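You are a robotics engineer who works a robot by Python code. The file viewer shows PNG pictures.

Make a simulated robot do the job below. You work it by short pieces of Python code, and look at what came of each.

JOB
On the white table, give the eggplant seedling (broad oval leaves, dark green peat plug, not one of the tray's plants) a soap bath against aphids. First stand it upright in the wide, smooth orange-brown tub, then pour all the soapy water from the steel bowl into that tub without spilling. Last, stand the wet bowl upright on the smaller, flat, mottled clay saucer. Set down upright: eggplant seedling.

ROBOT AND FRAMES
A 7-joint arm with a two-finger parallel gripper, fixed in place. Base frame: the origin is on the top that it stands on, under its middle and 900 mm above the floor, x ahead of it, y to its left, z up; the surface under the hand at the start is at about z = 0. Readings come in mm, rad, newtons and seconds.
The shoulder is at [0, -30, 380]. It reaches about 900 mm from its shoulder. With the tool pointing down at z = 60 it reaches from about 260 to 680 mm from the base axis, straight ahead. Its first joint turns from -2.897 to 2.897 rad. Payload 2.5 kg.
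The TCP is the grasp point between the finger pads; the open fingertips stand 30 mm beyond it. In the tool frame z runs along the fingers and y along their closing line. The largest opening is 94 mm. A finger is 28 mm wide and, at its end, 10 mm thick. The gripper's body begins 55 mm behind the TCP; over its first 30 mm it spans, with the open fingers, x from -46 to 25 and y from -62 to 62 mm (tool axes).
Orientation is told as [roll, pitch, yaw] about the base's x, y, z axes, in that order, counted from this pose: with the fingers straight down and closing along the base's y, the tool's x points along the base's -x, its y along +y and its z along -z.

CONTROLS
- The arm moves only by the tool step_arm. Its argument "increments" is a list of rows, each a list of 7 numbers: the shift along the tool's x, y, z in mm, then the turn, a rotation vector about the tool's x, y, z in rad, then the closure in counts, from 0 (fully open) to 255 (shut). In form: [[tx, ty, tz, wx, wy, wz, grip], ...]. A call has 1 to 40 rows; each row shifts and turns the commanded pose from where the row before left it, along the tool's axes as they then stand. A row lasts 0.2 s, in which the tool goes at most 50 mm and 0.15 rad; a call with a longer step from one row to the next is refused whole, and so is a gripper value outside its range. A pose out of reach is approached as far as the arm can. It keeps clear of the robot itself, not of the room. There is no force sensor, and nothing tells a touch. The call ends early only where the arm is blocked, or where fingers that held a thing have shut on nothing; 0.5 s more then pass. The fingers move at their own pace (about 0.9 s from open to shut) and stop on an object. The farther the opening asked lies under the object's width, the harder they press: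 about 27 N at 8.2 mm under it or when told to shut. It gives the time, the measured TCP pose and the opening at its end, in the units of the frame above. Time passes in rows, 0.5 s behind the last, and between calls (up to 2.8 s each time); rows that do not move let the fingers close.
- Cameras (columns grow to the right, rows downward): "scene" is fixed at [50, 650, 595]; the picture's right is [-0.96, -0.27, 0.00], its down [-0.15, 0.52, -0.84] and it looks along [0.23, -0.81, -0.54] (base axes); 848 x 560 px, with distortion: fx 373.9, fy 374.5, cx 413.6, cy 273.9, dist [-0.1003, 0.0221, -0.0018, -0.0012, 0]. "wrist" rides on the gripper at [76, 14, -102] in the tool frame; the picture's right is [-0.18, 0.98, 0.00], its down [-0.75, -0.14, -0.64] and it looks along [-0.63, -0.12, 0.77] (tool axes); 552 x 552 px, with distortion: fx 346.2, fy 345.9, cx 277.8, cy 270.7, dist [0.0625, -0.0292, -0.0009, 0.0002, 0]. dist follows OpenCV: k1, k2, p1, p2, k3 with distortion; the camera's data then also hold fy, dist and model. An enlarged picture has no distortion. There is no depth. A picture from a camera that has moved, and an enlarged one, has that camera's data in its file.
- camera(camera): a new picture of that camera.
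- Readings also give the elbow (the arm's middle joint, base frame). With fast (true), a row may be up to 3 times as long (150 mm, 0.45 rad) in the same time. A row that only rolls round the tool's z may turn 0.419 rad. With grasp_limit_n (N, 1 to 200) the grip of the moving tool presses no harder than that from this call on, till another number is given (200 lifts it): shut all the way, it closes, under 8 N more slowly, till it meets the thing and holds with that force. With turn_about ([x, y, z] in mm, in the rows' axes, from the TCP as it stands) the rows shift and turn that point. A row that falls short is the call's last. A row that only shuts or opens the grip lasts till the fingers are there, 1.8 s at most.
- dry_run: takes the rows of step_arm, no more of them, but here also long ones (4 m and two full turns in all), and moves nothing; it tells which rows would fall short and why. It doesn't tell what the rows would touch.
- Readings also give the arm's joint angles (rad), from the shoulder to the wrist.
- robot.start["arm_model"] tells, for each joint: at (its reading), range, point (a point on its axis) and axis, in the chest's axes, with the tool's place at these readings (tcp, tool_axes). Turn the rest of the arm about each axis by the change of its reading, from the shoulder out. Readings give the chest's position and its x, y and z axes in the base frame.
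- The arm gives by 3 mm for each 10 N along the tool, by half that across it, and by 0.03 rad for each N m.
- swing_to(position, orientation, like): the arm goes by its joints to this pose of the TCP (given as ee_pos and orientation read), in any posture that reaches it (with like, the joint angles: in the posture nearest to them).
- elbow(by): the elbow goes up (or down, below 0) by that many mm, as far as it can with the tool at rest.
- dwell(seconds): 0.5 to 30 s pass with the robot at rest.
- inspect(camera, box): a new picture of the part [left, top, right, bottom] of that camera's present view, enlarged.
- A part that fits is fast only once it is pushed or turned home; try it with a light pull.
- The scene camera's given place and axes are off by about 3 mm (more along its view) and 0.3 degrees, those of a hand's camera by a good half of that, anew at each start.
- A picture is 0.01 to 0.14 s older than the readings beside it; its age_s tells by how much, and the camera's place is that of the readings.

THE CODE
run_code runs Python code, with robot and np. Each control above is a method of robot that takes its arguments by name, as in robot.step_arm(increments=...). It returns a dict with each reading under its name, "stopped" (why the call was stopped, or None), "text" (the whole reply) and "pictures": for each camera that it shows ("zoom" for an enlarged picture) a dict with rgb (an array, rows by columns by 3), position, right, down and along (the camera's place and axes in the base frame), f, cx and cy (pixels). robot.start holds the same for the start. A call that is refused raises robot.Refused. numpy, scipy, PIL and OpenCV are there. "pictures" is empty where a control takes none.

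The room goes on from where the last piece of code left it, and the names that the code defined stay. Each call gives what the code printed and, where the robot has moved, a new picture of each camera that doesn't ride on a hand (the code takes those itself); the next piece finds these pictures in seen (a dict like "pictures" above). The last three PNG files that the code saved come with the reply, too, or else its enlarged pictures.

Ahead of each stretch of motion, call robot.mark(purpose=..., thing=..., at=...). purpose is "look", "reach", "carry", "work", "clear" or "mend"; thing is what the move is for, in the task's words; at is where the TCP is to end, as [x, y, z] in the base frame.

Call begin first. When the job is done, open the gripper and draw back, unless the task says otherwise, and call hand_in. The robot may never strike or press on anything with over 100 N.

Request:
begin()

```text
The code runs in /workdir/runs/start0.
time: 0.0
ee_pos: [328.2, 183.1, 409.8]
orientation: [-0.002, -0.002, 0.0]
opening: 94.2
joint angles: [-0.571, 0.141, 0.005, 1.925, -0.002, 1.075, 0.576]
elbow: [74.7, 20.0, 735.9]
chest position: [-0.6, 0.0, 379.1]
chest axes: [[1.0, 0.0, 0.0], [0.0, 1.0, 0.0], [0.0, 0.0, 1.0]]
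at 0 s; pictures: scene
```

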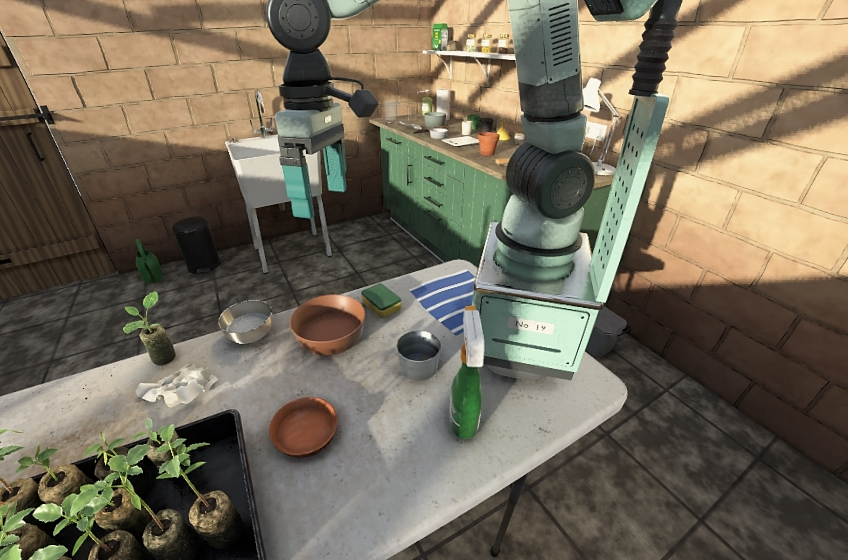

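```python
from PIL import Image
print({k:(v if k!='pictures' else None) for k,v in robot.start.items()})
p=robot.start['pictures']['scene']
print({k:v for k,v in p.items() if k!='rgb'})
w=robot.camera(camera='wrist')
print(w['text'])
W0=w['pictures']['wrist']
print({k:v for k,v in W0.items() if k!='rgb'})
Image.fromarray(W0['rgb']).save('w0.png')
z=robot.inspect(camera='scene',box=[100,270,300,410]); Z1=z['pictures']['zoom']; Image.fromarray(Z1['rgb']).save('z1.png')
print({k:v for k,v in Z1.items() if k!='rgb'}, Z1['rgb'].shape)
z=robot.inspect(camera='scene',box=[240,270,480,470]); Z2=z['pictures']['zoom']; Image.fromarray(Z2['rgb']).save('z2.png')
```

```text
{'stopped': None, 'text': 'time: 0.0\nee_pos: [328.2, 183.1, 409.8]\norientation: [-0.002, -0.002, 0.0]\nopening: 94.2\njoint angles: [-0.571, 0.141, 0.005, 1.925, -0.002, 1.075, 0.576]\nelbow: [74.7, 20.0, 735.9]\nchest position: [-0.6, 0.0, 379.1]\nchest axes: [[1.0, 0.0, 0.0], [0.0, 1.0, 0.0], [0.0, 0.0, 1.0]]', 'time': 0.0, 'ee_pos': [328.2, 183.1, 409.8], 'orientation': [-0.002, -0.002, 0.0], 'opening': 94.2, 'joint angles': [-0.571, 0.141, 0.005, 1.925, -0.002, 1.075, 0.576], 'elbow': [74.7, 20.0, 735.9], 'chest position': [-0.6, 0.0, 379.1], 'chest axes': [[1.0, 0.0, 0.0], [0.0, 1.0, 0.0], [0.0, 0.0, 1.0]], 'pictures': None, 'arm_model': {'at': [-0.5702, 0.14172, 0.00593, 1.92457, -0.00105, 1.07547, 0.57648], 'range': [[-2.86234, 2.86234], [-1.46608, 2.05949], [-2.56563, 2.56563], [0.03491, 2.56563], [-2.86234, 2.86234], [-2.00713, 2.00713], [-3.00197, 3.00197]], 'point': [[0.0, -30.0, -110.0], [0.0, -30.0, 0.0], [13.0, -21.6, 108.6], [74.4, 18.0, 356.8], [165.8, 77.4, 340.2], [328.5, 183.1, 235.4], [328.5, 183.1, 165.4]], 'axis': [[0.0, 0.0, -1.0], [-0.5398, 0.8418, 0.0], [0.1189, 0.0762, 0.99], [-0.5447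, 0.8386, 0.0008], [0.7376, 0.4796, -0.4754], [-0.5451, 0.8384, 0.0], [0.0, 0.0, -1.0]], 'slides': [False, False, False, False, False, False, False], 'tcp': [328.5, 183.1, 30.4], 'tool_axes': [[-1.0, 0.0, 0.0], [0.0, 1.0, 0.0], [0.0, 0.0, -1.0]]}}
{'position': array([ 50., 650., 595.]), 'right': array([-0.962 , -0.2729,  0.    ]), 'down': array([-0.1478,  0.5211, -0.8406]), 'along': array([ 0.2294, -0.8087, -0.5417]), 'f': 373.9, 'cx': 413.6, 'cy': 273.9, 'fy': 374.5, 'dist': array([-0.1003,  0.0221, -0.0018, -0.0012,  0.    ]), 'model': 'radial', 'age_s': 0.045}
taken
{'position': array([252.5, 197. , 512.5]), 'right': array([1.847e-01, 9.828e-01, 6.000e-04]), 'down': array([ 0.7543, -0.1423,  0.6409]), 'along': array([ 0.63  , -0.1179, -0.7676]), 'f': 346.2, 'cx': 277.8, 'cy': 270.7, 'fy': 345.9, 'dist': array([ 0.0625, -0.0292, -0.0009,  0.0002,  0.    ]), 'model': 'radial', 'age_s': 0.032}
{'position': array([ 50., 650., 595.]), 'right': array([-0.962 , -0.2729,  0.    ]), 'down': array([-0.1478,  0.5211, -0.8406]), 'along': array([ 0.2294, -0.8087, -0.5417]), 'f': 1394.1, 'cx': 1269.3, 'cy': 14.4, 'age_s': 0.045} (565, 848, 3)
at 0 s; pictures: w0.png, z1.png, z2.png
```

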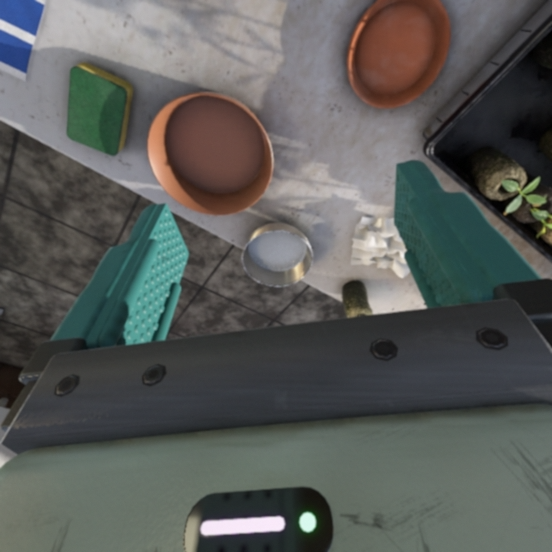

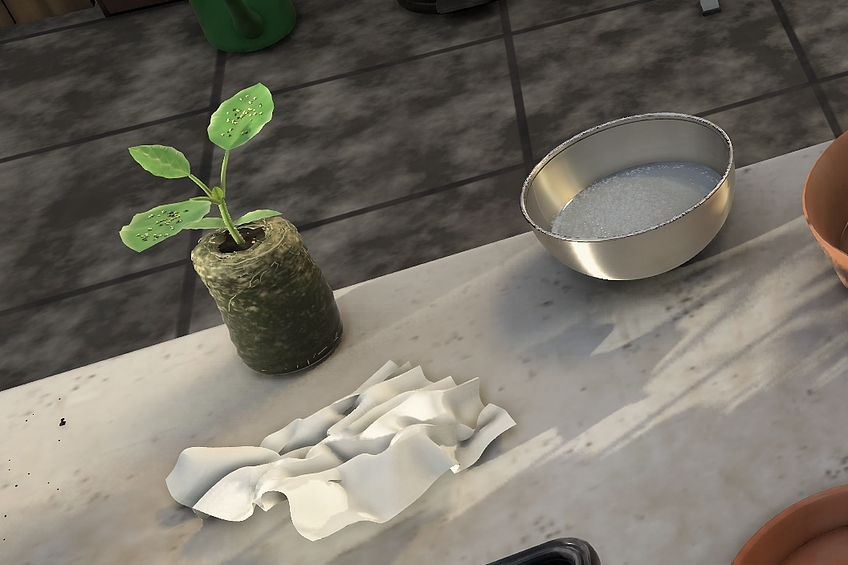

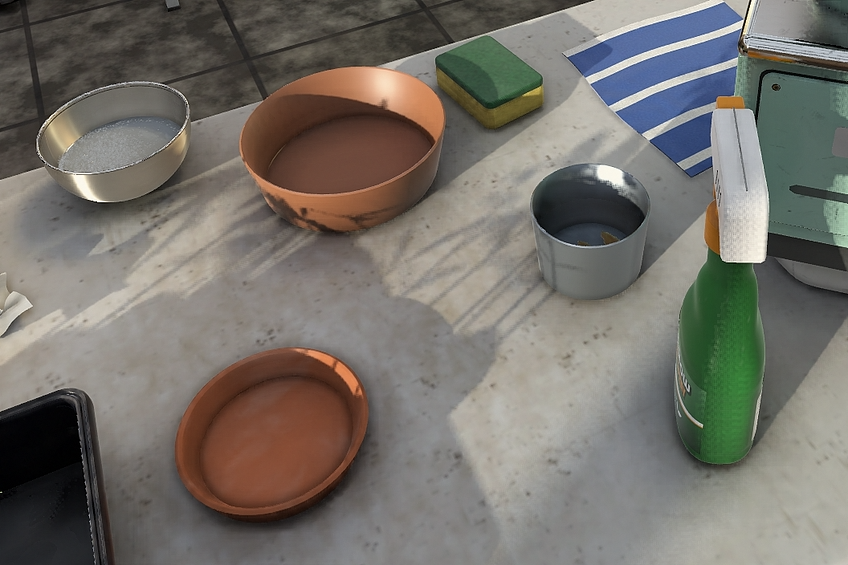

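```python
import cv2
from scipy.spatial.transform import Rotation as Rot
from scipy.optimize import least_squares
def ray(P,u,v):
    if 'dist' in P and P.get('dist') is not None:
        K=np.array([[P['f'],0,P['cx']],[0,P.get('fy',P['f']),P['cy']],[0,0,1]])
        x,y=cv2.undistortPointsIter(np.array([[[u,v]]],float),K,np.array(P['dist'],float),None,None,(3,100,1e-9))[0,0]
    else:
        x=(u-P['cx'])/P['f'];y=(v-P['cy'])/P.get('fy',P['f'])
    d=x*np.array(P['right'])+y*np.array(P['down'])+np.array(P['along'])
    return np.array(P['position'],float),d/np.linalg.norm(d)
def onz(P,u,v,z=0):
    o,d=ray(P,u,v);return o+d*(z-o[2])/d[2]
def proj(P,X):
    X=np.atleast_2d(X)-P['position']
    x=X@P['right']/(X@P['along']);y=X@P['down']/(X@P['along'])
    if P.get('dist') is not None:
        k1,k2,p1,p2,k3=P['dist'];r=x*x+y*y;s=1+k1*r+k2*r*r+k3*r**3
        x,y=x*s+2*p1*x*y+p2*(r+2*x*x),y*s+p1*(r+2*y*y)+2*p2*x*y
    return np.c_[x*P['f']+P['cx'],y*P.get('fy',P['f'])+P['cy']]
def tri(*obs):
    A=np.zeros((3,3));b=np.zeros(3);rs=[]
    for P,u,v in obs:
        o,d=ray(P,u,v);M=np.eye(3)-np.outer(d,d);A+=M;b+=M@o;rs.append((o,M))
    X=np.linalg.solve(A,b)
    return X,[round(float(np.linalg.norm(M@(X-o))),1) for o,M in rs]
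def zoom(cam,box,name=None):
    Z=robot.inspect(camera=cam,box=box)['pictures']['zoom']
    if name: Image.fromarray(Z['rgb']).save(name)
    return Z
np.set_printoptions(precision=3,suppress=True)
SB=zoom('scene',[205,290,290,352],'sb.png')
ST=zoom('scene',[280,285,380,362],'st.png')
WB=zoom('wrist',[230,210,330,310],'wb.png')
for Z in (SB,ST,WB): print(Z['rgb'].shape,Z['f'])
```

```text
(565, 848, 3) 3267.7
(565, 848, 3) 2691.0
(552, 552, 3) 1913.1
at 0 s; pictures: sb.png, st.png, wb.png
```

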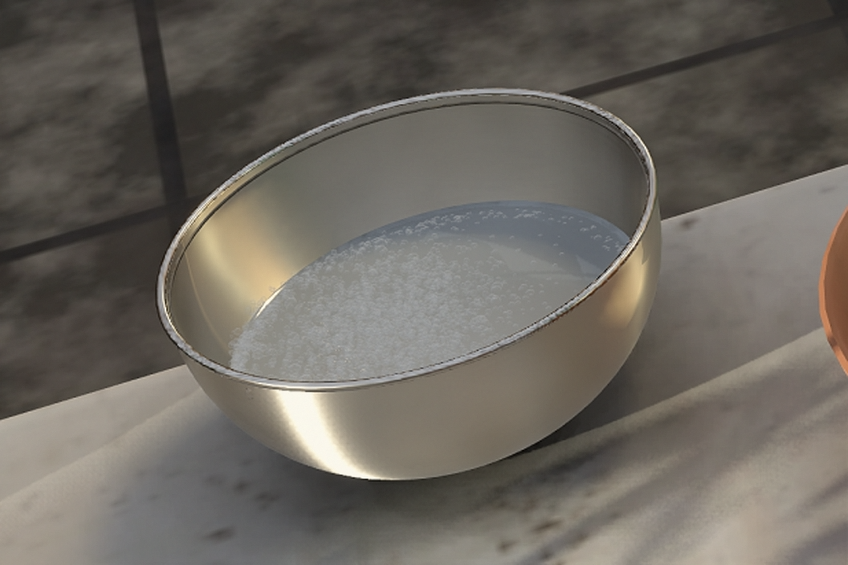

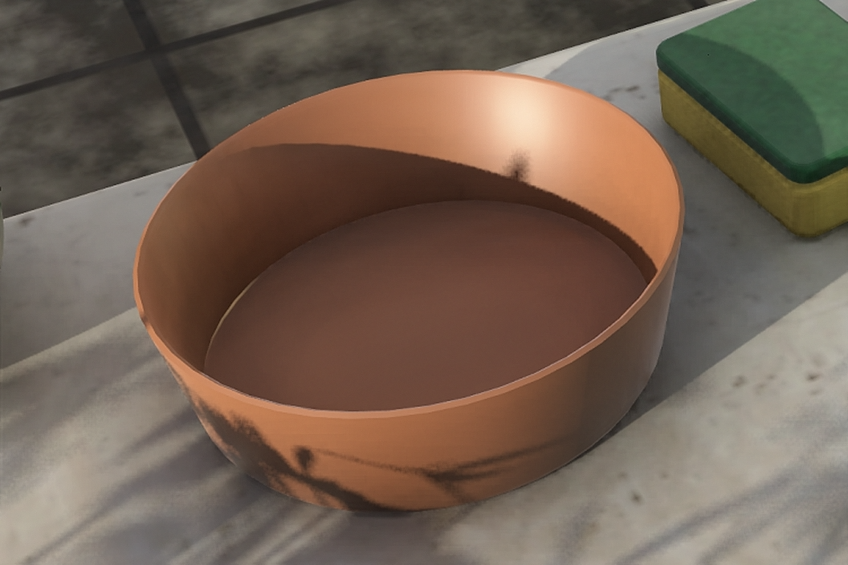

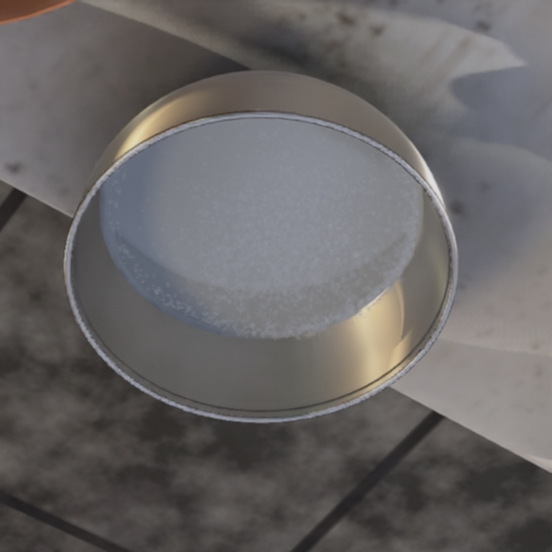

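```python
WT=zoom('wrist',[135,80,285,230],'wt.png')
WS=zoom('wrist',[335,0,465,130],'ws.png')
SS=zoom('scene',[255,390,355,465],'ss.png')
```

```text
at 0 s; pictures: wt.png, ws.png, ss.png
```

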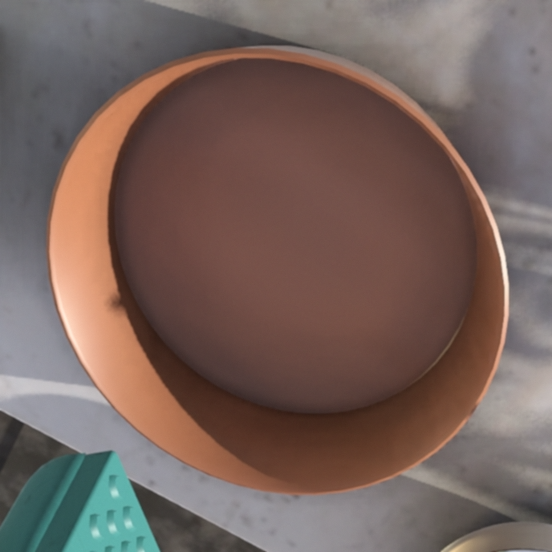

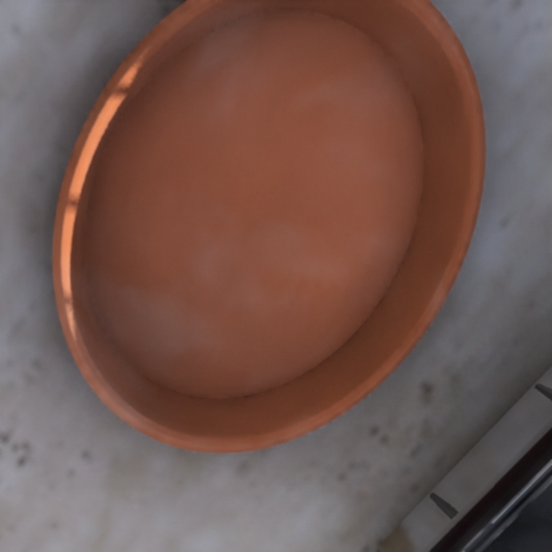

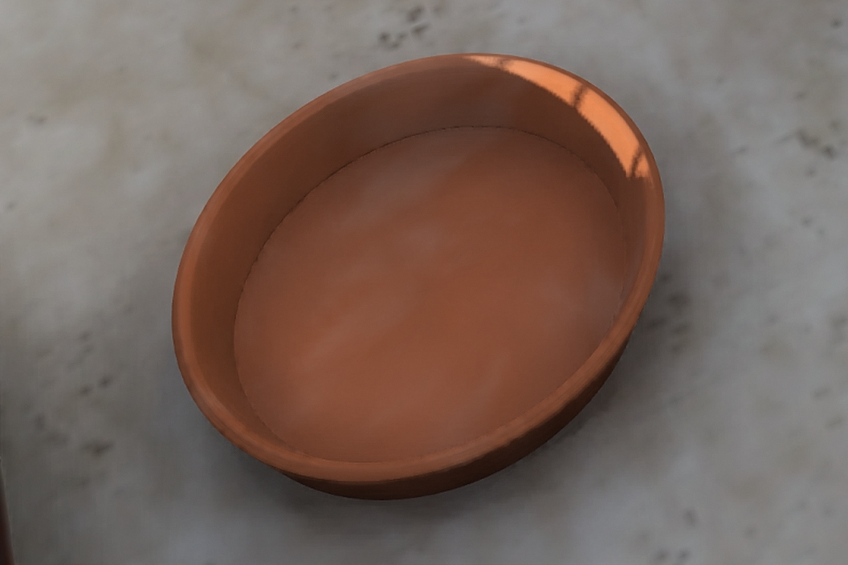

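```python
SP=zoom('scene',[105,285,205,372],'sp.png')
WP=zoom('wrist',[315,250,405,340],'wp.png')
```

```text
at 0 s; pictures: sp.png, wp.png
```

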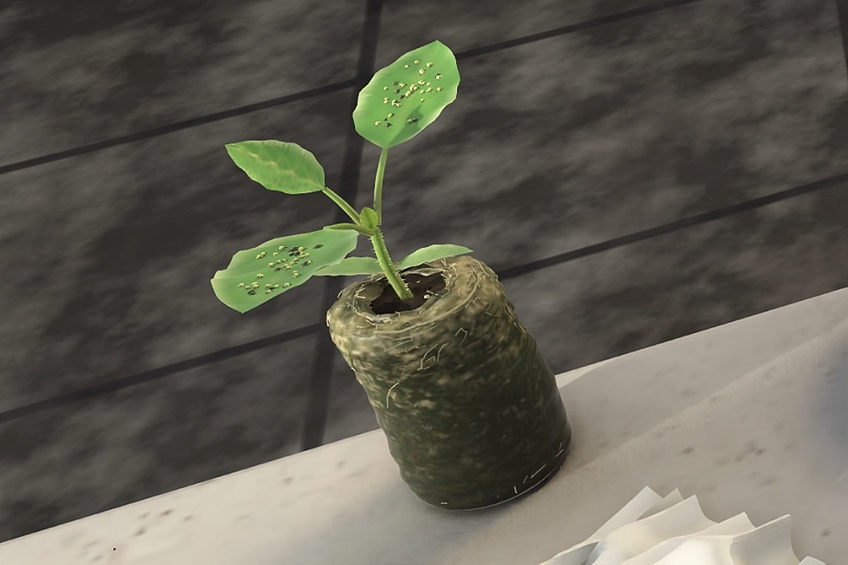

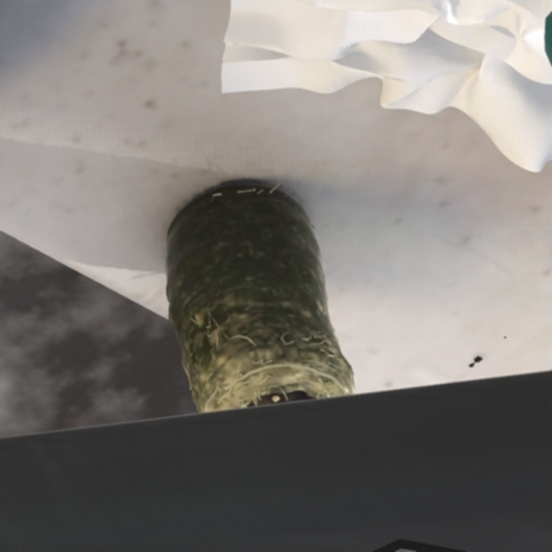

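```python
def fitcircle(obs,x0,fixz=None):
    def res(p):
        z=p[3] if fixz is None else fixz
        r=[]
        for P,pts in obs:
            for u,v in pts:
                X=onz(P,u,v,z); r.append(np.hypot(X[0]-p[0],X[1]-p[1])-p[2])
        return np.array(r)
    s=least_squares(res,x0); return s.x.round(1), float(np.sqrt(np.mean(s.fun**2)).round(2))
bS=[(157,300),(170,245),(205,200),(270,152),(350,115),(430,94),(500,88),(570,97),(625,125),(655,170),(652,220),(620,268),(560,315),(480,356),(400,381),(320,391),(240,381),(185,352)]
bW=[(64,265),(75,218),(110,169),(170,128),(260,111),(340,125),(410,168),(448,220),(459,265),(445,322),(400,376),(340,409),(260,422),(180,408),(115,368),(78,320)]
print('bowl rim',fitcircle([(SB,bS),(WB,bW)],[600,100,55,50]))
tS=[(134,285),(150,220),(197,160),(270,113),(360,82),(460,70),(550,80),(630,113),(675,165),(684,215),(660,285),(600,345),(520,387),(440,410),(350,418),(260,406),(190,375),(148,330)]
tW=[(48,245),(58,175),(100,107),(170,62),(250,46),(330,60),(410,104),(470,168),(503,245),(508,310),(488,385),(440,447),(380,481),(305,494),(220,478),(140,433),(85,372),(57,305)]
print('tub rim',fitcircle([(ST,tS),(WT,tW)],[450,50,80,50]))
tbS=[(206,360),(222,315),(270,268),(340,228),(420,205),(490,200),(560,213),(620,245),(645,280)]
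tbW=[(115,215),(125,145),(170,88),(260,59),(340,76),(420,126),(468,200),(474,270),(450,345),(400,393),(320,413),(240,397),(170,350),(128,285)]
print('tub floor',fitcircle([(ST,tbS),(WT,tbW)],[450,50,70,5]))
sS=[(172,320),(190,235),(240,160),(310,102),(390,66),(475,53),(560,68),(625,110),(660,175),(660,255),(630,335),(570,402),(490,452),(400,479),(320,478),(240,448),(190,392)]
sW=[(52,265),(65,170),(105,85),(180,5),(440,10),(475,75),(486,150),(472,240),(430,325),(370,392),(300,435),(220,452),(150,438),(95,393),(62,325)]
print('saucer rim',fitcircle([(SS,sS),(WS,sW)],[350,300,60,20]))
sbS=[(234,335),(250,268),(300,202),(370,152),(460,126),(540,137),(600,178),(625,240),(290,445),(250,402)]
sbW=[(424,165),(410,90),(370,38),(300,10),(408,250),(360,330),(290,382),(220,399),(160,385)]
print('saucer floor',fitcircle([(SS,sbS),(WS,sbW)],[350,300,50,5]))
wS=[(232,355),(250,318),(300,270),(370,232),(450,206),(520,200),(590,212),(628,235)]
wW=[(100,205),(108,250),(145,298),(200,327),(270,338),(340,322),(395,280),(422,225)]
print('water',fitcircle([(SB,wS),(WB,wW)],[600,100,50,25]))
pS=[(403,478),(420,498),(460,510),(510,501),(550,478),(570,445),(570,425)]
pW=[(168,232),(180,208),(205,190),(240,180),(275,186),(302,207)]
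print('plug base',fitcircle([(SP,pS),(WP,pW)],[700,250,22,0]), fitcircle([(SP,pS),(WP,pW)],[700,250,22,0],0))
print(fitcircle([(SP,pS)],[700,250,22,0],0),fitcircle([(WP,pW)],[800,250,22,0],0))
print('marks',tri((SP,535,472),(WP,247,191)))
```

```text
bowl rim (array([596.3, 131.1,  59. ,  64.2]), 1.51)
tub rim (array([417.9,  74.1,  83.7,  58. ]), 2.15)
tub floor (array([418.8,  73.3,  69.8,  12.9]), 2.44)
saucer rim (array([346.2, 322.5,  59.9,  25.3]), 1.92)
saucer floor (array([346.9, 321.5,  48.5,   9.3]), 2.03)
water (array([594.5, 131.9,  51.1,  33.9]), 1.07)
plug base (array([739. , 257.7,  24.1,   7.6]), 1.74) (array([746.3, 255.6,  23.8,   0. ]), 2.64)
(array([747.7, 251.8,  25.7,   0. ]), 1.54) (array([745.3, 258.8,  22.5,   0. ]), 0.16)
marks (array([714.717, 261.016,  12.734]), [0.9, 0.9])
at 0 s; pictures: none, as the robot has not moved
```

```python
SG=zoom('scene',[230,60,420,230],'sg.png')
SF=zoom('scene',[265,135,365,225],'sf.png')
WF=zoom('wrist',[30,170,230,370],'wf.png')
WF2=zoom('wrist',[352,140,552,340])
print(proj(SF,[[328.2,183.1+47,379.8],[328.2,183.1-47,379.8],[328.2,183.1+57,379.8]]))
print(proj(SG,[W0['position']]))
```

```text
[[367.066 517.444]
 [549.53  375.241]
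 [344.465 535.058]]
[[533.372 199.648]]
at 0 s; pictures: sg.png, sf.png, wf.png
```

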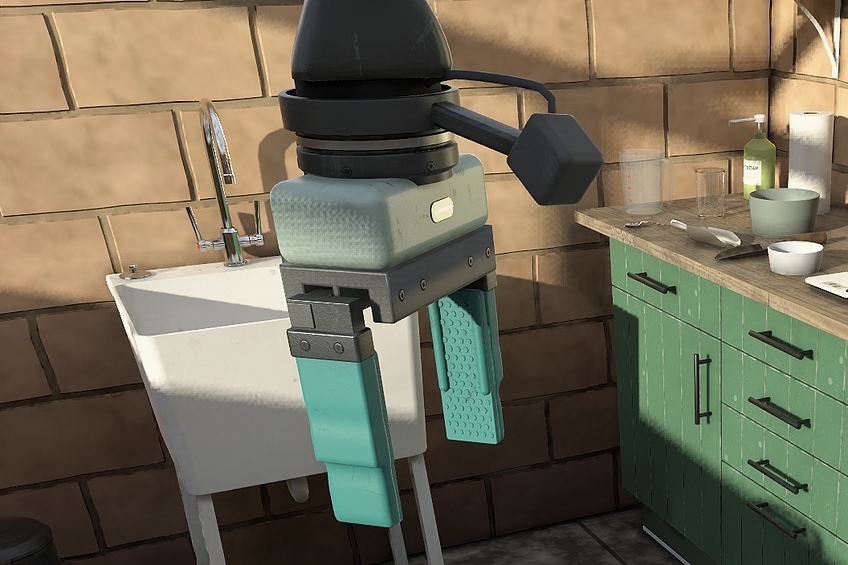

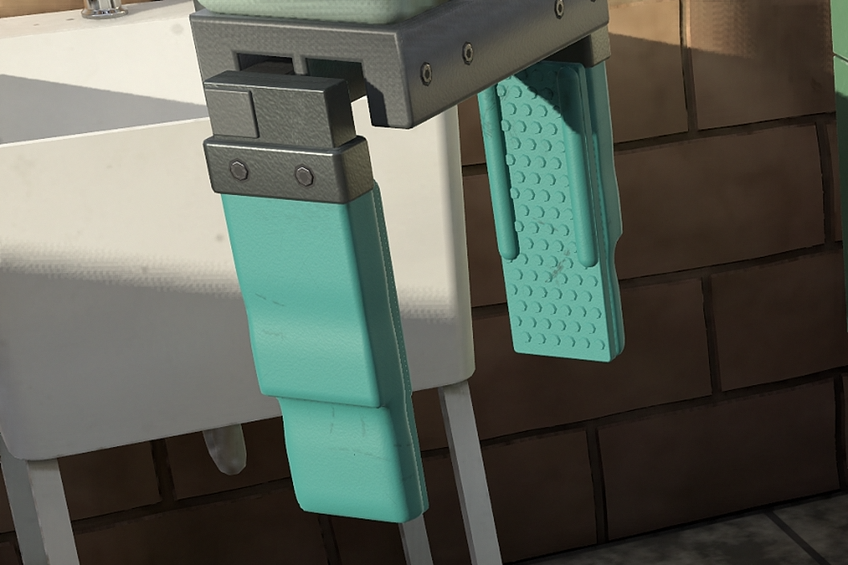

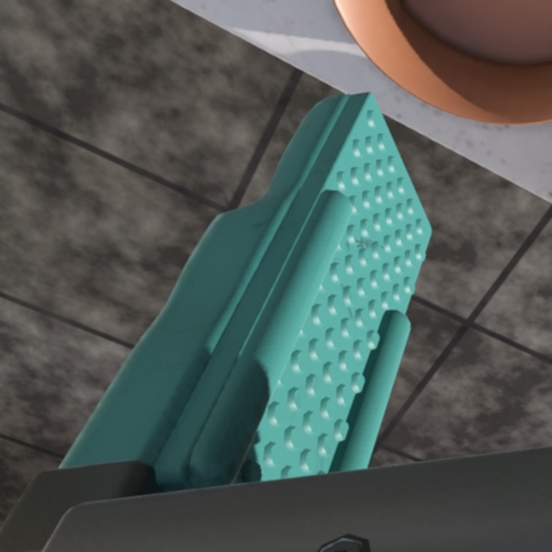

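```python
print(tri((SF,610,361),(WF,370,93)),tri((SF,514,352),(WF,431,225)))
print('ridge ends',tri((SF,587,266),(WF,338,192)),tri((SF,508,259),(WF,398,312)))
def ony(P,u,v,y):
    o,d=ray(P,u,v);return o+d*(y-o[1])/d[1]
tcp0=np.array([328.2,183.1,409.8])
for n,(u,v),y in [('cam box',(507,160),197),('cam box',(603,160),197),('cam box',(535,115),197),('cam box',(573,115),197),('cam box',(578,203),197),('cam box',(540,205),197),
   ('body',(279,263),183+55),('body',(388,272),183+55),('body',(393,323),183+55),('body',(272,190),183+55),('ring',(279,95),183),('ring',(459,95),183),('ring',(297,160),183)]:
    print(n,ony(SG,u,v,y)-tcp0)
def adj(P,d):
    Q=dict(P);R=Rot.from_rotvec(d[3:6]).as_matrix()
    Q['position']=P['position']+d[:3]
    for k in('right','down','along'):Q[k]=R@P[k]
    return Q
tubBaseS=[(215,445),(250,479),(310,503),(380,512),(460,504),(540,479),(600,440),(645,390)]
circ={'bowl':([(SB,bS,0),(WB,bW,1)],[596,131,59,60]),'tub':([(ST,tS,0),(WT,tW,1)],[418,74,83,55]),'tubfloor':([(ST,tbS,0),(WT,tbW,1)],[418,74,70,5]),
 'saucer':([(SS,sS,0),(WS,sW,1)],[346,322,60,20]),'saucerfloor':([(SS,sbS,0),(WS,sbW,1)],[346,322,48,5]),'water':([(SB,wS,0),(WB,wW,1)],[596,131,51,30]),'plug':([(SP,pS,0),(WP,pW,1)],[742,257,23,0])}
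names=list(circ)
def res(p,usez=True):
    ds=[p[0:6],p[6:12]];r=[]
    r+=list(ds[0][:3]/3)+list(ds[0][3:]/0.004)+list(ds[1][:3]/1.7)+list(ds[1][3:]/0.003)
    for i,n in enumerate(names):
        c=p[12+4*i:16+4*i]
        for P,pts,k in circ[n][0]:
            Q=adj(P,ds[k])
            for u,v in pts:
                X=onz(Q,u,v,c[3]);r.append((np.hypot(*(X[:2]-c[:2]))-c[2])/0.6)
    for a,b in [((SF,610,361),(WF,370,93)),((SF,514,352),(WF,431,225))]:
        o1,d1=ray(adj(a[0],ds[0]),*a[1:]);o2,d2=ray(adj(b[0],ds[1]),*b[1:]);n=np.cross(d1,d2);r.append((o1-o2)@n/np.linalg.norm(n)/0.5)
    return np.array(r)
s=least_squares(res,np.r_[np.zeros(12),np.concatenate([circ[n][1] for n in names])],x_scale=np.r_[[1,1,1,.001,.001,.001]*2,np.ones(4*len(names))])
print(s.x[:6],s.x[6:12],np.sqrt(np.mean(s.fun**2)))
for i,n in enumerate(names):print(n,s.x[12+4*i:16+4*i])
dS=s.x[:6].copy();dW=s.x[6:12].copy()
```

```text
(array([310.483, 139.54 , 387.138]), [1.9, 1.9]) (array([336.134, 140.3  , 387.127]), [0.8, 0.8])
ridge ends (array([311.729, 142.062, 412.644]), [0.9, 0.9]) (array([333.065, 142.019, 412.434]), [0.4, 0.4])
cam box [-65.973  13.9   116.507]
cam box [-105.531   13.9    118.01 ]
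cam box [-79.096  13.9   132.527]
cam box [-94.445  13.9   132.977]
cam box [-94.356  13.9   102.321]
cam box [-78.352  13.9   100.846]
body [15.635 54.9   82.089]
body [-31.644  54.9    81.596]
body [-30.575  54.9    62.394]
body [ 12.525  54.9   108.649]
ring [ 39.503  -0.1   134.942]
ring [-41.382  -0.1   137.012]
ring [ 36.477  -0.1   110.743]
[ 3.061 -0.943 -3.198  0.005 -0.001  0.002] [-0.983  0.303  1.027 -0.002  0.002 -0.   ] 0.892415880367257
bowl [604.256 129.208  59.873  54.008]
tub [422.72   71.351  85.007  47.868]
tubfloor [423.839  69.639  71.972  -0.381]
saucer [348.574 323.894  59.958  19.795]
saucerfloor [348.671 324.1    48.293   4.721]
water [603.728 129.364  51.381  22.483]
plug [747.389 258.242  25.107  -1.029]
at 0 s; pictures: none, as the robot has not moved
```

```python
from scipy.spatial.transform import Slerp
from scipy.interpolate import PchipInterpolator, CubicSpline
S0=robot.start['pictures']['scene']
aS=lambda P:adj(P,dS)
aW0=lambda P:adj(P,dW)
print(tri((aS(SF),610,361),(aW0(WF),370,93)),tri((aS(SF),514,352),(aW0(WF),431,225)))
def onaxis(P,u,v,c):
    o,d=ray(P,u,v);t=((np.array(c)-o[:2])@d[:2])/(d[:2]@d[:2]);return o+t*d
for n,uv in [('plug top',(412,290)),('node',(370,222))]: print(n,onaxis(aS(SP),*uv,(747,258)))
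for n,uv,z in [('tray corner',(238,411),35),('tray edge',(0,478),35),('tray edge2',(262,555),35),('cup',(419,366),0),('spray',(464,427),0),('tissue',(137,392),5),('tissue',(217,380),5),('tissue',(172,407),5),('tissue',(190,366),5),('sponge',(381,296),30),('table edge',(0,397),0),('table edge',(440,263),0)]:
    print(n,onz(aS(S0),*uv,z))
print('tray corner',tri((aS(S0),237,411),(aW0(W0),425,150)))
R0=np.diag([-1.,1,-1])
def Rof(rpy): return Rot.from_euler('xyz',rpy).as_matrix()@R0
def rpyof(R): return Rot.from_matrix(R@R0.T).as_euler('xyz')
def Rht(head,tilt): return Rot.from_euler('ZY',[head,-tilt],degrees=True).as_matrix()@R0
am=robot.start['arm_model'];CH=np.array([0,0,379.5])
def fk(q):
    R=np.eye(3);t=np.zeros(3);pts=[]
    for i in range(7):
        p=np.array(am['point'][i]);a=np.array(am['axis'][i]);a=a/np.linalg.norm(a)
        pts.append(R@p+t+CH)
        Ri=Rot.from_rotvec(a*(q[i]-am['at'][i])).as_matrix()
        t=R@(p-Ri@p)+t;R=R@Ri
    return R@np.array(am['tcp'])+t+CH,R@R0,pts
cmd={'p':np.array([328.3,183.1,409.9]),'R':R0.copy(),'g':0}
def cnt(op): return float(np.clip(255*(1-op/94),0,255))
def rows_of(poses):
    p,R=cmd['p'],cmd['R'];rows=[]
    for P,Q,g in poses:
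        rows.append([*map(float,R.T@(P-p)),*map(float,Rot.from_matrix(R.T@Q).as_rotvec()),int(round(g))]);p,R=P,Q
    return rows
def stats(poses):
    r=np.array(rows_of(poses));return len(r),np.linalg.norm(r[:,:3],axis=1).max().round(1),np.linalg.norm(r[:,3:6],axis=1).max().round(3)
def go(poses,**kw):
    r=robot.step_arm(increments=rows_of(poses),**kw)
    cmd['p'],cmd['R'],cmd['g']=poses[-1]
    print(r['text']);print('stopped',r['stopped'],'err',np.array(r['ee_pos'])-cmd['p'],Rot.from_matrix(Rof(r['orientation'])@cmd['R'].T).as_rotvec())
    return r
def ease(n): 
    t=np.arange(1,n+1)/n;return t*t*(3-2*t)
def bez(ctrl,s):
    c=[np.array(x,float) for x in ctrl]
    while len(c)>1:c=[a*(1-s)+b*s for a,b in zip(c[:-1],c[1:])]
    return c[0]
Rg=Rht(10,50);Pg=np.array([747,258,40.])-15*Rg[:,2];Ppre=Pg-95*Rg[:,2]
print(Pg,Ppre)
path=[(bez([cmd['p'],Ppre-150*Rg[:,2],Ppre],s),Rht(10*s,50*s),cnt(82)*min(1,2*s)) for s in ease(15)]
print(stats(path))
print(robot.dry_run(increments=rows_of(path+[(Pg,Rg,30)]))['text'])
```

```text
(array([315.205, 135.902, 379.378]), [0.1, 0.1]) (array([342.111, 136.33 , 379.127]), [0.3, 0.3])
plug top [745.91  256.078  77.76 ]
node [746.541 257.188 108.428]
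tray corner [467.644 344.716  35.   ]
tray edge [753.57  575.364  35.   ]
tray edge2 [294.361 530.509  35.   ]
cup [195.085 115.626   0.   ]
spray [ 77.604 237.094   0.   ]
tissue [718.979 356.771   5.   ]
tissue [580.63  277.476   5.   ]
tissue [620.137 362.06    5.   ]
tissue [664.721 263.727   5.   ]
sponge [342.633 -59.148  30.   ]
table edge [997.296 460.382   0.   ]
table edge [ 243.682 -304.035    0.   ]
tray corner (array([458.013, 354.907,  52.576]), [1.5, 1.5])
[735.684 256.005  49.642] [664.015 243.368 110.707]
(15, np.float64(47.6), np.float64(0.089))
every row is in reach
at 0 s; pictures: scene
```

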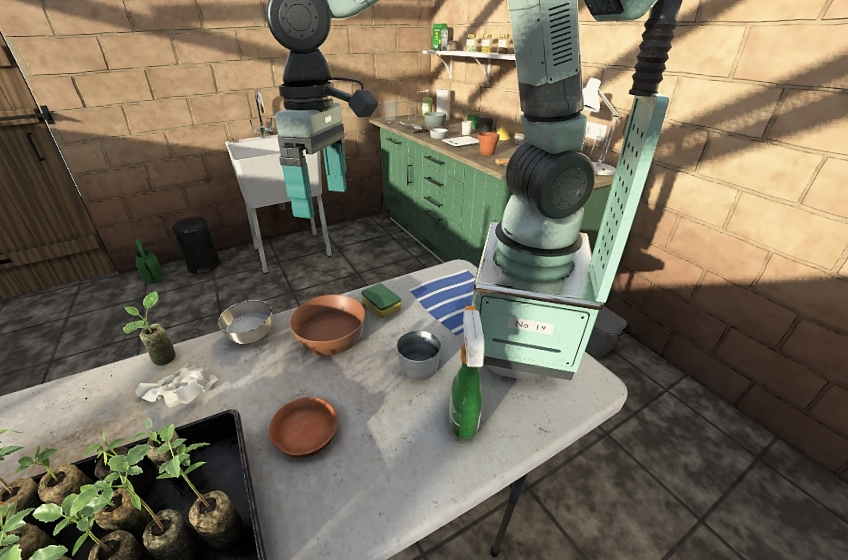

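```python
Rg=Rht(10,52);Pg=np.array([747,258,51.])-13*Rg[:,2];Ppre=Pg-85*Rg[:,2]
path=[(bez([cmd['p'],Ppre-150*Rg[:,2],Ppre],s),Rht(10*s,52*s),cnt(82)*min(1,2*s)) for s in ease(15)]
print(stats(path))
robot.mark(purpose='reach',thing='eggplant seedling',at=[float(x) for x in Pg])
r=go(path)
W1=robot.camera(camera='wrist')['pictures']['wrist'];Image.fromarray(W1['rgb']).save('w1.png')
c=proj(W1,[747,258,85])[0];print(c)
W1z=zoom('wrist',[int(c[0]-150),int(c[1]-160),int(c[0]+150),int(c[1]+140)],'w1z.png')
S1z=zoom('scene',[90,200,330,420],'s1z.png')
```

```text
(15, np.float64(48.3), np.float64(0.092))
time: 3.4
ee_pos: [671.2, 244.9, 110.7]
orientation: [0.005, -0.902, 0.173]
opening: 83.0
joint angles: [-0.766, 1.269, -0.541, 1.346, -0.138, -0.234, 0.784]
elbow: [269.0, 205.3, 458.9]
joints allow a turn about the tool's z of: [5.061, -3.665]
chest position: [-0.6, 0.0, 379.1]
chest axes: [[1.0, 0.0, 0.0], [0.0, 1.0, 0.0], [0.0, 0.0, 1.0]]
stopped None err [ 0.252  0.31  -0.635] [0.002 0.006 0.002]
[285.102 211.999]
at 3 s; pictures: scene, w1.png, w1z.png, s1z.png
```

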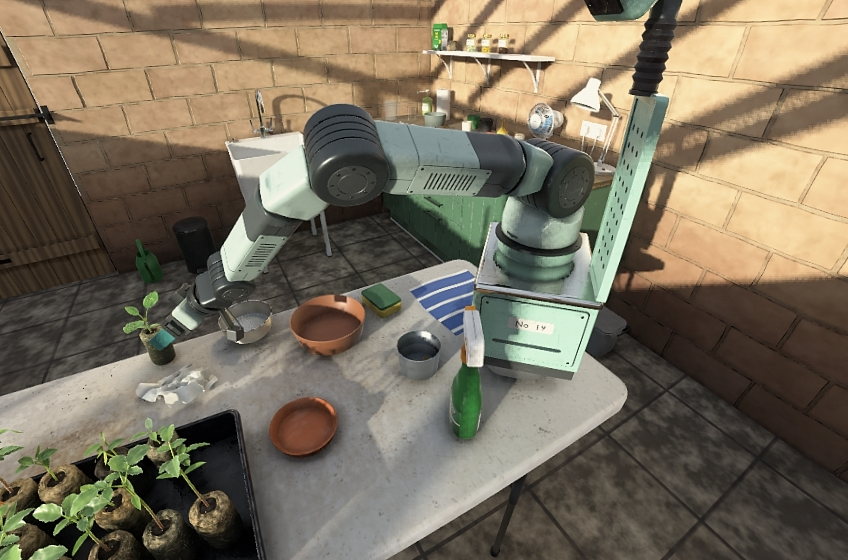

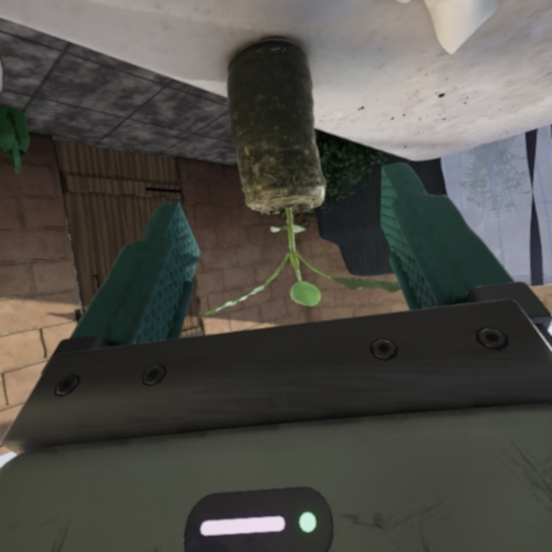

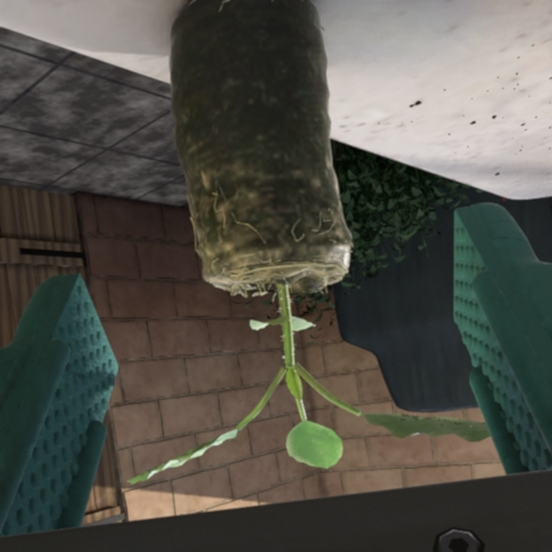

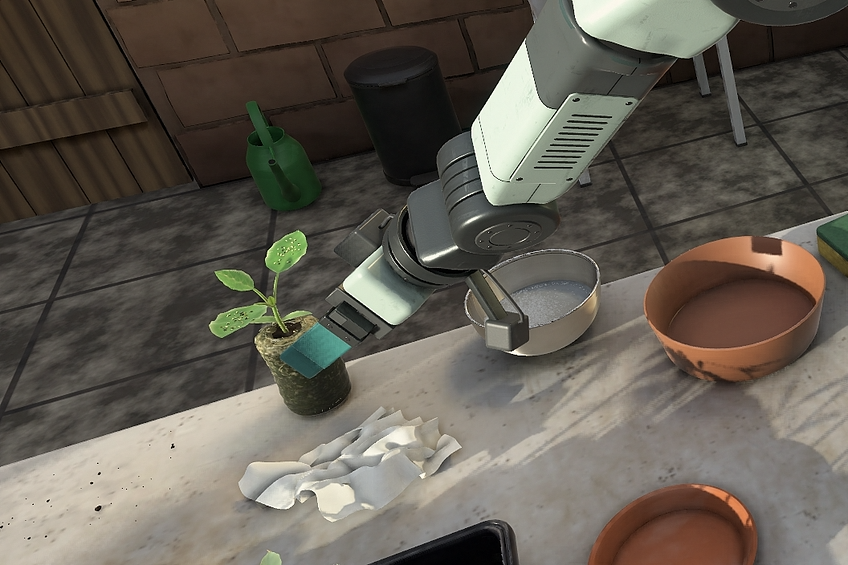

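```python
def Cm(P): return np.c_[P['right'],P['down'],P['along']]
dWc=np.r_[Cm(W0).T@dW[:3],Cm(W0).T@dW[3:]]
def aW(P): return adj(P,np.r_[Cm(P)@dWc[:3],Cm(P)@dWc[3:]])
pl={}
for n,a,b in [('node',(373,234),(291,368)),('Abase',(385,148),(238,429)),('Atip',(438,42),(128,483)),('Bbase',(325,187),(305,421)),('Btip',(226,146),(325,469)),('Cbase',(358,232),(360,414)),('cot',(392,270),(287,325))]:
    X,e=tri((aS(SP),*a),(aW(W1z),*b));pl[n]=X;print(n,X,e)
print('Cbase2',tri((aS(SP),325,228),(aW(W1z),360,414)),'Ctip',tri((aS(SP),212,285),(aW(W1z),500,432)))
for a,b in [((172,40),(322,30)),((175,125),(331,110)),((187,195),(336,180)),((198,265),(352,250))]:
    A=onaxis(aW(W1z),*a,(747,258));B=onaxis(aW(W1z),*b,(747,258));print((A+B)/2,np.linalg.norm(A-B), Rg.T@((A+B)/2-Pg))
print(fitcircle([(aW(W1),[(229,68),(238,52),(255,41),(275,37),(295,41),(305,50)]),(aS(SP),pS)],[747,258,24,0]))
# box on the hand, in tool frame
Rn=Rof(r['orientation']);pn=np.array(r['ee_pos'])
for uv in [(333,249),(383,209),(392,215),(352,262),(327,293)]:
    o,d=ray(aS(S1z),*uv);o=Rn.T@(o-pn);d=Rn.T@d
    print(uv,[ (o+d*(y-o[1])/d[1]).round(0) for y in(-50,-20,20)])
```

```text
node [742.729 259.357 107.794] [1.4, 1.4]
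Abase [750.897 239.506 125.407] [0.4, 0.4]
Atip [764.535 199.909 138.723] [0.6, 0.6]
Bbase [750.849 261.457 126.127] [0.3, 0.3]
Btip [771.854 269.033 145.099] [1.0, 1.0]
Cbase [723.341 274.385 124.683] [0.7, 0.7]
cot [740.991 260.225  94.032] [1.9, 1.9]
Cbase2 (array([733.977, 276.46 , 125.4  ]), [0.5, 0.5]) Ctip (array([726.792, 315.26 , 136.541]), [0.3, 0.3])
[744.088 259.883   3.8  ] 47.09852149031746 [38.759  2.361 40.057]
[744.044 258.003  29.459] 49.082339132736934 [18.766  0.516 23.968]
[744.337 257.493  51.325] 47.034417732085885 [ 1.413 -0.036 10.664]
[744.05  258.423  73.659] 48.61996283918264 [-16.112   0.929  -3.182]
(array([743.7, 260.4,  24.7,   2.3]), 1.49)
(333, 249) [array([-45., -50.,  27.]), array([-45., -20., -13.]), array([-44.,  20., -67.])]
(383, 209) [array([-42., -50., -51.]), array([-42., -20., -87.]), array([ -42.,   20., -135.])]
(392, 215) [array([-34., -50., -52.]), array([-34., -20., -88.]), array([ -35.,   20., -136.])]
(352, 262) [array([-27., -50.,  25.]), array([-27., -20., -15.]), array([-29.,  20., -68.])]
(327, 293) [array([-21., -50.,  79.]), array([-22., -20.,  36.]), array([-24.,  20., -21.])]
at 3 s; pictures: none, as the robot has not moved
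```

```python
Pg=np.array([745,257.8,51.])-13*Rg[:,2]
p0=cmd['p'].copy();g0=cmd['g']
path=[(p0+(Pg-p0)*s,Rg,g0+(cnt(70)-g0)*s) for s in ease(6)]+[(Pg,Rg,255)]
print(stats(path))
robot.mark(purpose='reach',thing='eggplant seedling',at=[float(x) for x in Pg])
r=go(path,grasp_limit_n=10)
rg=r
W2=robot.camera(camera='wrist')['pictures']['wrist'];Image.fromarray(W2['rgb']).save('w2.png')
S2z=zoom('scene',[105,285,205,372],'s2z.png')
```

```text
(7, np.float64(20.1), np.float64(0.0))
time: 7.3
ee_pos: [734.0, 254.3, 60.0]
orientation: [-0.001, -0.908, 0.176]
opening: 51.2
joint angles: [-0.606, 1.513, -0.471, 0.855, -0.159, -0.031, 0.766]
elbow: [311.6, 162.8, 369.7]
joints allow a turn about the tool's z of: [5.236, -5.934]
chest position: [-0.6, 0.0, 379.1]
chest axes: [[1.0, 0.0, 0.0], [0.0, 1.0, 0.0], [0.0, 0.0, 1.0]]
stopped None err [-0.911 -1.721  0.996] [-0.001 -0.001  0.001]
at 7 s; pictures: scene, w2.png, s2z.png
```

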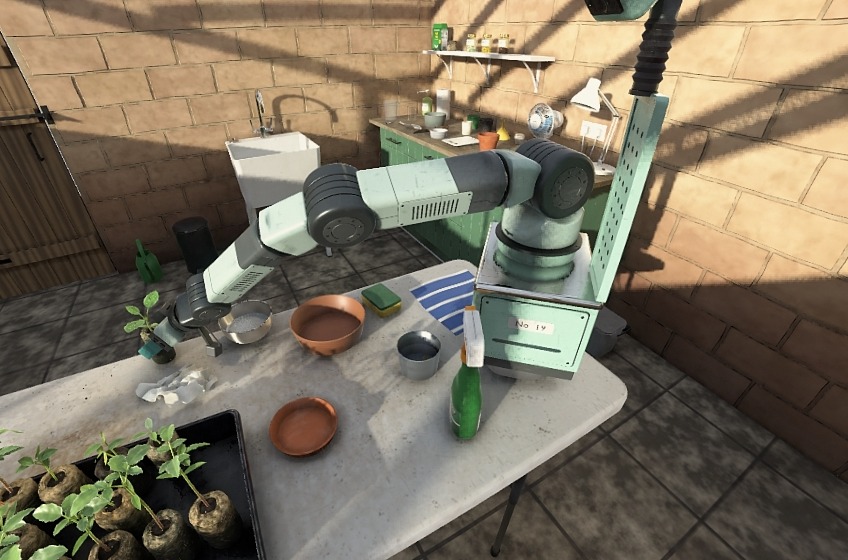

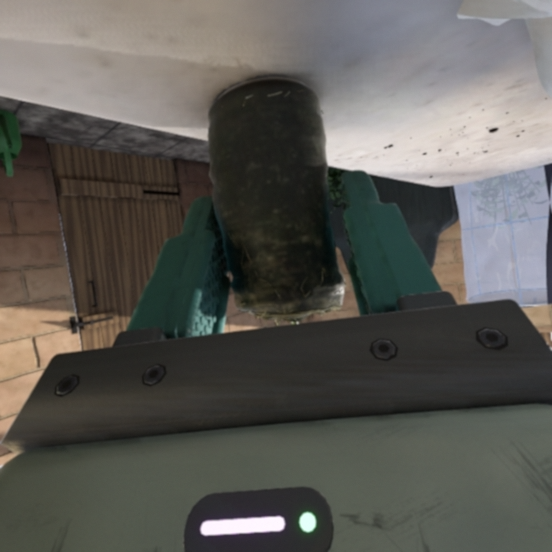

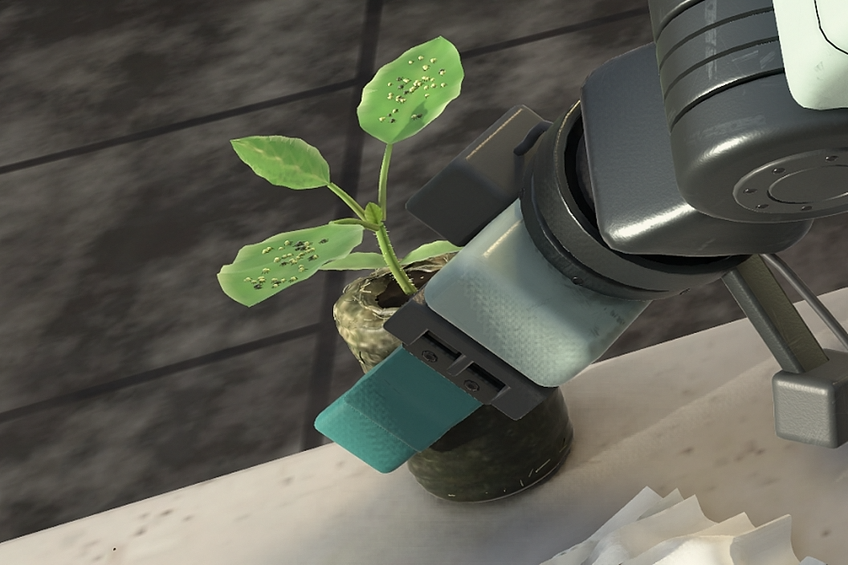

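```python
Bc=np.array([604.2,129.2])
silS=[(185,362),(205,392),(240,428),(280,455),(330,474),(385,480),(440,474),(500,459),(560,426),(610,378),(645,322),(660,265),(661,225)]
silW=[(88,185),(105,150),(130,120),(165,95),(210,77),(260,70),(310,76),(355,94),(395,124),(425,165),(445,205)]
zs=np.arange(0,56,4.)
for P,pts in[(aS(SB),silS),(aW0(WB),silW)]:
    pts=np.array(pts,float);t=np.linspace(0,len(pts)-1,200);pp=CubicSpline(np.arange(len(pts)),pts)(t)
    print([round(min(np.hypot(*(onz(P,u,v,z)[:2]-Bc)) for u,v in pp),1) for z in zs])
print(zs)
for z in (0,3,5): 
    print(z,fitcircle([(aS(ST),tubBaseS)],[420,70,70,0],z),fitcircle([(aS(ST),tbS)],[420,70,70,0],z),fitcircle([(aW0(WT),tbW)],[420,70,70,0],z))
for z in (46,48,50,52): print(z,fitcircle([(aS(ST),tS)],[420,70,70,0],z),fitcircle([(aW0(WT),tW)],[420,70,70,0],z))
for z in (52,54,56,58): print(z,fitcircle([(aS(SB),bS)],[600,130,70,0],z),fitcircle([(aW0(WB),bW)],[600,130,70,0],z))
```

```text
[np.float64(33.1), np.float64(37.8), np.float64(42.4), np.float64(46.0), np.float64(49.1), np.float64(51.7), np.float64(53.7), np.float64(55.3), np.float64(56.5), np.float64(57.6), np.float64(58.2), np.float64(58.7), np.float64(59.6), np.float64(60.9)]
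[np.float64(39.7), np.float64(42.2), np.float64(44.7), np.float64(47.2), np.float64(49.6), np.float64(52.0), np.float64(54.1), np.float64(55.2), np.float64(56.3), np.float64(56.9), np.float64(57.6), np.float64(58.4), np.float64(59.4), np.float64(60.3)]
[ 0.  4.  8. 12. 16. 20. 24. 28. 32. 36. 40. 44. 48. 52.]
0 (array([422.9,  71.6,  74.9,   0. ]), 0.25) (array([423.1,  70.4,  72.4,   0. ]), 0.49) (array([423.8,  69.8,  71.9,   0. ]), 0.91)
3 (array([421. ,  74.5,  74.6,   0. ]), 0.25) (array([421.2,  73.4,  72. ,   0. ]), 0.49) (array([422.8,  70.5,  71.5,   0. ]), 0.9)
5 (array([419.7,  76.4,  74.3,   0. ]), 0.25) (array([420. ,  75.3,  71.8,   0. ]), 0.49) (array([422.2,  71. ,  71.2,   0. ]), 0.9)
46 (array([424.1,  69.4,  85.2,   0. ]), 0.22) (array([423.3,  70.8,  85.4,   0. ]), 0.27)
48 (array([422.8,  71.6,  84.9,   0. ]), 0.22) (array([422.5,  71.3,  85. ,   0. ]), 0.27)
50 (array([421.4,  73.7,  84.6,   0. ]), 0.22) (array([421.8,  71.9,  84.7,   0. ]), 0.27)
52 (array([420.1,  75.8,  84.3,   0. ]), 0.22) (array([421.1,  72.4,  84.3,   0. ]), 0.27)
52 (array([606.2, 127.2,  60.3,   0. ]), 0.33) (array([606. , 129. ,  59.9,   0. ]), 0.28)
54 (array([604.1, 129.1,  60. ,   0. ]), 0.32) (array([604.4, 129.3,  59.7,   0. ]), 0.28)
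56 (array([602.1, 131.1,  59.8,   0. ]), 0.32) (array([602.9, 129.6,  59.4,   0. ]), 0.27)
58 (array([600. , 133. ,  59.6,   0. ]), 0.32) (array([601.4, 129.8,  59.2,   0. ]), 0.27)
at 7 s; pictures: none, as the robot has not moved
```

```python
from scipy.spatial import cKDTree
prof=PchipInterpolator([0,4,8,16,24,32,40,48,54],[30,37.5,42.4,49.1,53.7,56.3,57.8,58.7,59.3])
ang=np.linspace(0,2*np.pi,60,endpoint=False)
bowlpts=np.array([[prof(z)*np.cos(a),prof(z)*np.sin(a),z] for z in np.linspace(0,54,10) for a in ang])
gx=np.mgrid[-60:60:1.5,-60:60:1.5,2.25:54:1.5].reshape(3,-1).T
gx=gx[np.hypot(gx[:,0],gx[:,1])<prof(gx[:,2])-1.7]
V0=(gx[:,2]<23).sum()*1.5**3/1e3;print('V0',V0)
for t in range(20,100,5):
    tt=np.radians(t);h=-gx[:,0]*np.sin(tt)+gx[:,2]*np.cos(tt);hl=-58*np.sin(tt)+54*np.cos(tt)
    print(t,round((h<hl).sum()*1.5**3/1e3,1),end=' | ')
def Rz(a):return Rot.from_euler('z',a,degrees=True).as_matrix()
def Ry(a):return Rot.from_euler('y',a,degrees=True).as_matrix()
def Rx(a):return Rot.from_euler('x',a,degrees=True).as_matrix()
def leaf(b,t,w):
    b=np.array(b,float);t=np.array(t,float);n=np.cross(t-b,[0,0,1]);n/=np.linalg.norm(n)
    return [b+(t-b)*s+n*k*w/2*np.sqrt(max(0,1-(2*s-1)**2)) for s in np.linspace(0,1,9) for k in(-1,0,1)]
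pp=leaf(pl['Abase'],pl['Atip'],30)+leaf(pl['Bbase'],pl['Btip'],22)+leaf([734,276.5,125.4],[726.8,315.3,136.5],30)+[[744.5,258,z] for z in range(78,125,8)]
pp=np.array(pp)-[744.5,258,0]
pp=np.r_[pp@Rz(10),[[25.5*np.cos(a),25.5*np.sin(a),z] for a in ang[::4] for z in(0,25,50,78)]]
Tc=np.array([422.7,71.4])
def boxd(X,lo,hi):
    q=np.maximum(np.array(lo)-X,X-np.array(hi));return np.linalg.norm(np.maximum(q,0),axis=1)+np.minimum(q.max(1),0)
def handboxes(op): return [([-14,op/2,-60],[14,op/2+15,5]),([-14,-op/2-15,-60],[14,-op/2,5]),([-14,op/2,5],[14,op/2+10,30]),([-14,-op/2-10,5],[14,-op/2,30]),([-25,-58,-112],[25,58,-55]),([-46,-25,-125],[-25,25,-65]),([-43,-43,-250],[43,43,-105]),([40,-6,-135],[107,36,-100])]
def handd(X,P,R,op):
    Y=(X-P)@R;return min(boxd(Y,*b).min() for b in handboxes(op))
def grasp_in_bowl(gam,alpha,beta=6,ins=24):
    # bowl frame: x to the pouring lip, origin at the base; grip at azimuth gam
    F=Rz(gam-90)@Rx(-beta)
    R=F@Ry(-alpha)@R0
    rim=Rz(gam-90)@np.array([0,57.3,54.])
    return rim+(ins-30)*R[:,2]-F@np.array([ins*np.sin(np.radians(alpha))*0.35,0,0]),R
def bowlpose(lip,head,t):
    Rb=Rz(head)@Ry(t);return np.array(lip)-Rb@np.array([59.5,0,54]),Rb
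res_=[]
for delta in(0,20,35,50,65,80):
  for gam in(90,105,120):
    for po in[(33,0),(24,-15),(24,15)]:
      for lip in[(-40,10),(-35,25),(-30,35)]:
        Pl=(pp+[po[0],po[1],3])@Rz(-delta).T
        gp,gR=grasp_in_bowl(gam,32);m1=m2=1e9
        T=cKDTree(Pl)
        for t in(60,75,90,100,108):
            pb,Rb=bowlpose([lip[0],lip[1],68],0,t)
            m1=min(m1,T.query(bowlpts@Rb.T+pb)[0].min());m2=min(m2,handd(Pl,pb+Rb@gp,Rb@gR,4))
        res_.append((round(min(m1,m2),1),round(m1,1),round(m2,1),delta,gam,po,lip))
res_.sort(reverse=True);print()
for g_ in(90,105,120):
    for x in [x for x in res_ if x[4]==g_][:8]:print([float(y) for y in x[:3]],x[3:])
```

```text
V0 126.85275
20 227.3 | 25 181.9 | 30 140.4 | 35 105.3 | 40 77.4 | 45 54.1 | 50 39.2 | 55 25.9 | 60 15.9 | 65 8.4 | 70 3.6 | 75 1.1 | 80 0.1 | 85 0.0 | 90 0.0 | 95 0.0 | 
[15.3, 15.3, 17.5] (50, 90, (33, 0), (-30, 35))
[14.7, 14.7, 15.0] (35, 90, (24, -15), (-30, 35))
[14.4, 23.7, 14.4] (0, 90, (24, -15), (-30, 35))
[11.9, 11.9, 31.2] (65, 90, (33, 0), (-30, 35))
[11.5, 18.8, 11.5] (20, 90, (24, -15), (-30, 35))
[10.2, 10.2, 22.6] (50, 90, (24, -15), (-30, 35))
[8.5, 28.6, 8.5] (0, 90, (24, -15), (-35, 25))
[7.3, 8.5, 7.3] (50, 90, (33, 0), (-35, 25))
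[13.6, 23.7, 13.6] (0, 105, (24, -15), (-30, 35))
[11.9, 11.9, 21.7] (65, 105, (33, 0), (-30, 35))
[11.1, 14.7, 11.1] (35, 105, (24, -15), (-30, 35))
[10.9, 18.8, 10.9] (20, 105, (24, -15), (-30, 35))
[10.3, 28.6, 10.3] (0, 105, (24, -15), (-35, 25))
[10.2, 32.7, 10.2] (0, 105, (33, 0), (-30, 35))
[10.2, 10.2, 17.0] (50, 105, (24, -15), (-30, 35))
[8.6, 15.3, 8.6] (50, 105, (33, 0), (-30, 35))
[13.3, 23.7, 13.3] (0, 120, (24, -15), (-30, 35))
[11.0, 11.9, 11.0] (65, 120, (33, 0), (-30, 35))
[9.0, 10.2, 9.0] (50, 120, (24, -15), (-30, 35))
[8.0, 28.6, 8.0] (0, 120, (24, -15), (-35, 25))
[7.9, 18.8, 7.9] (20, 120, (24, -15), (-30, 35))
[7.6, 14.7, 7.6] (35, 120, (24, -15), (-30, 35))
[7.3, 7.3, 15.4] (65, 120, (24, -15), (-30, 35))
[6.7, 6.7, 22.9] (80, 120, (33, 0), (-30, 35))
at 7 s; pictures: none, as the robot has not moved
```

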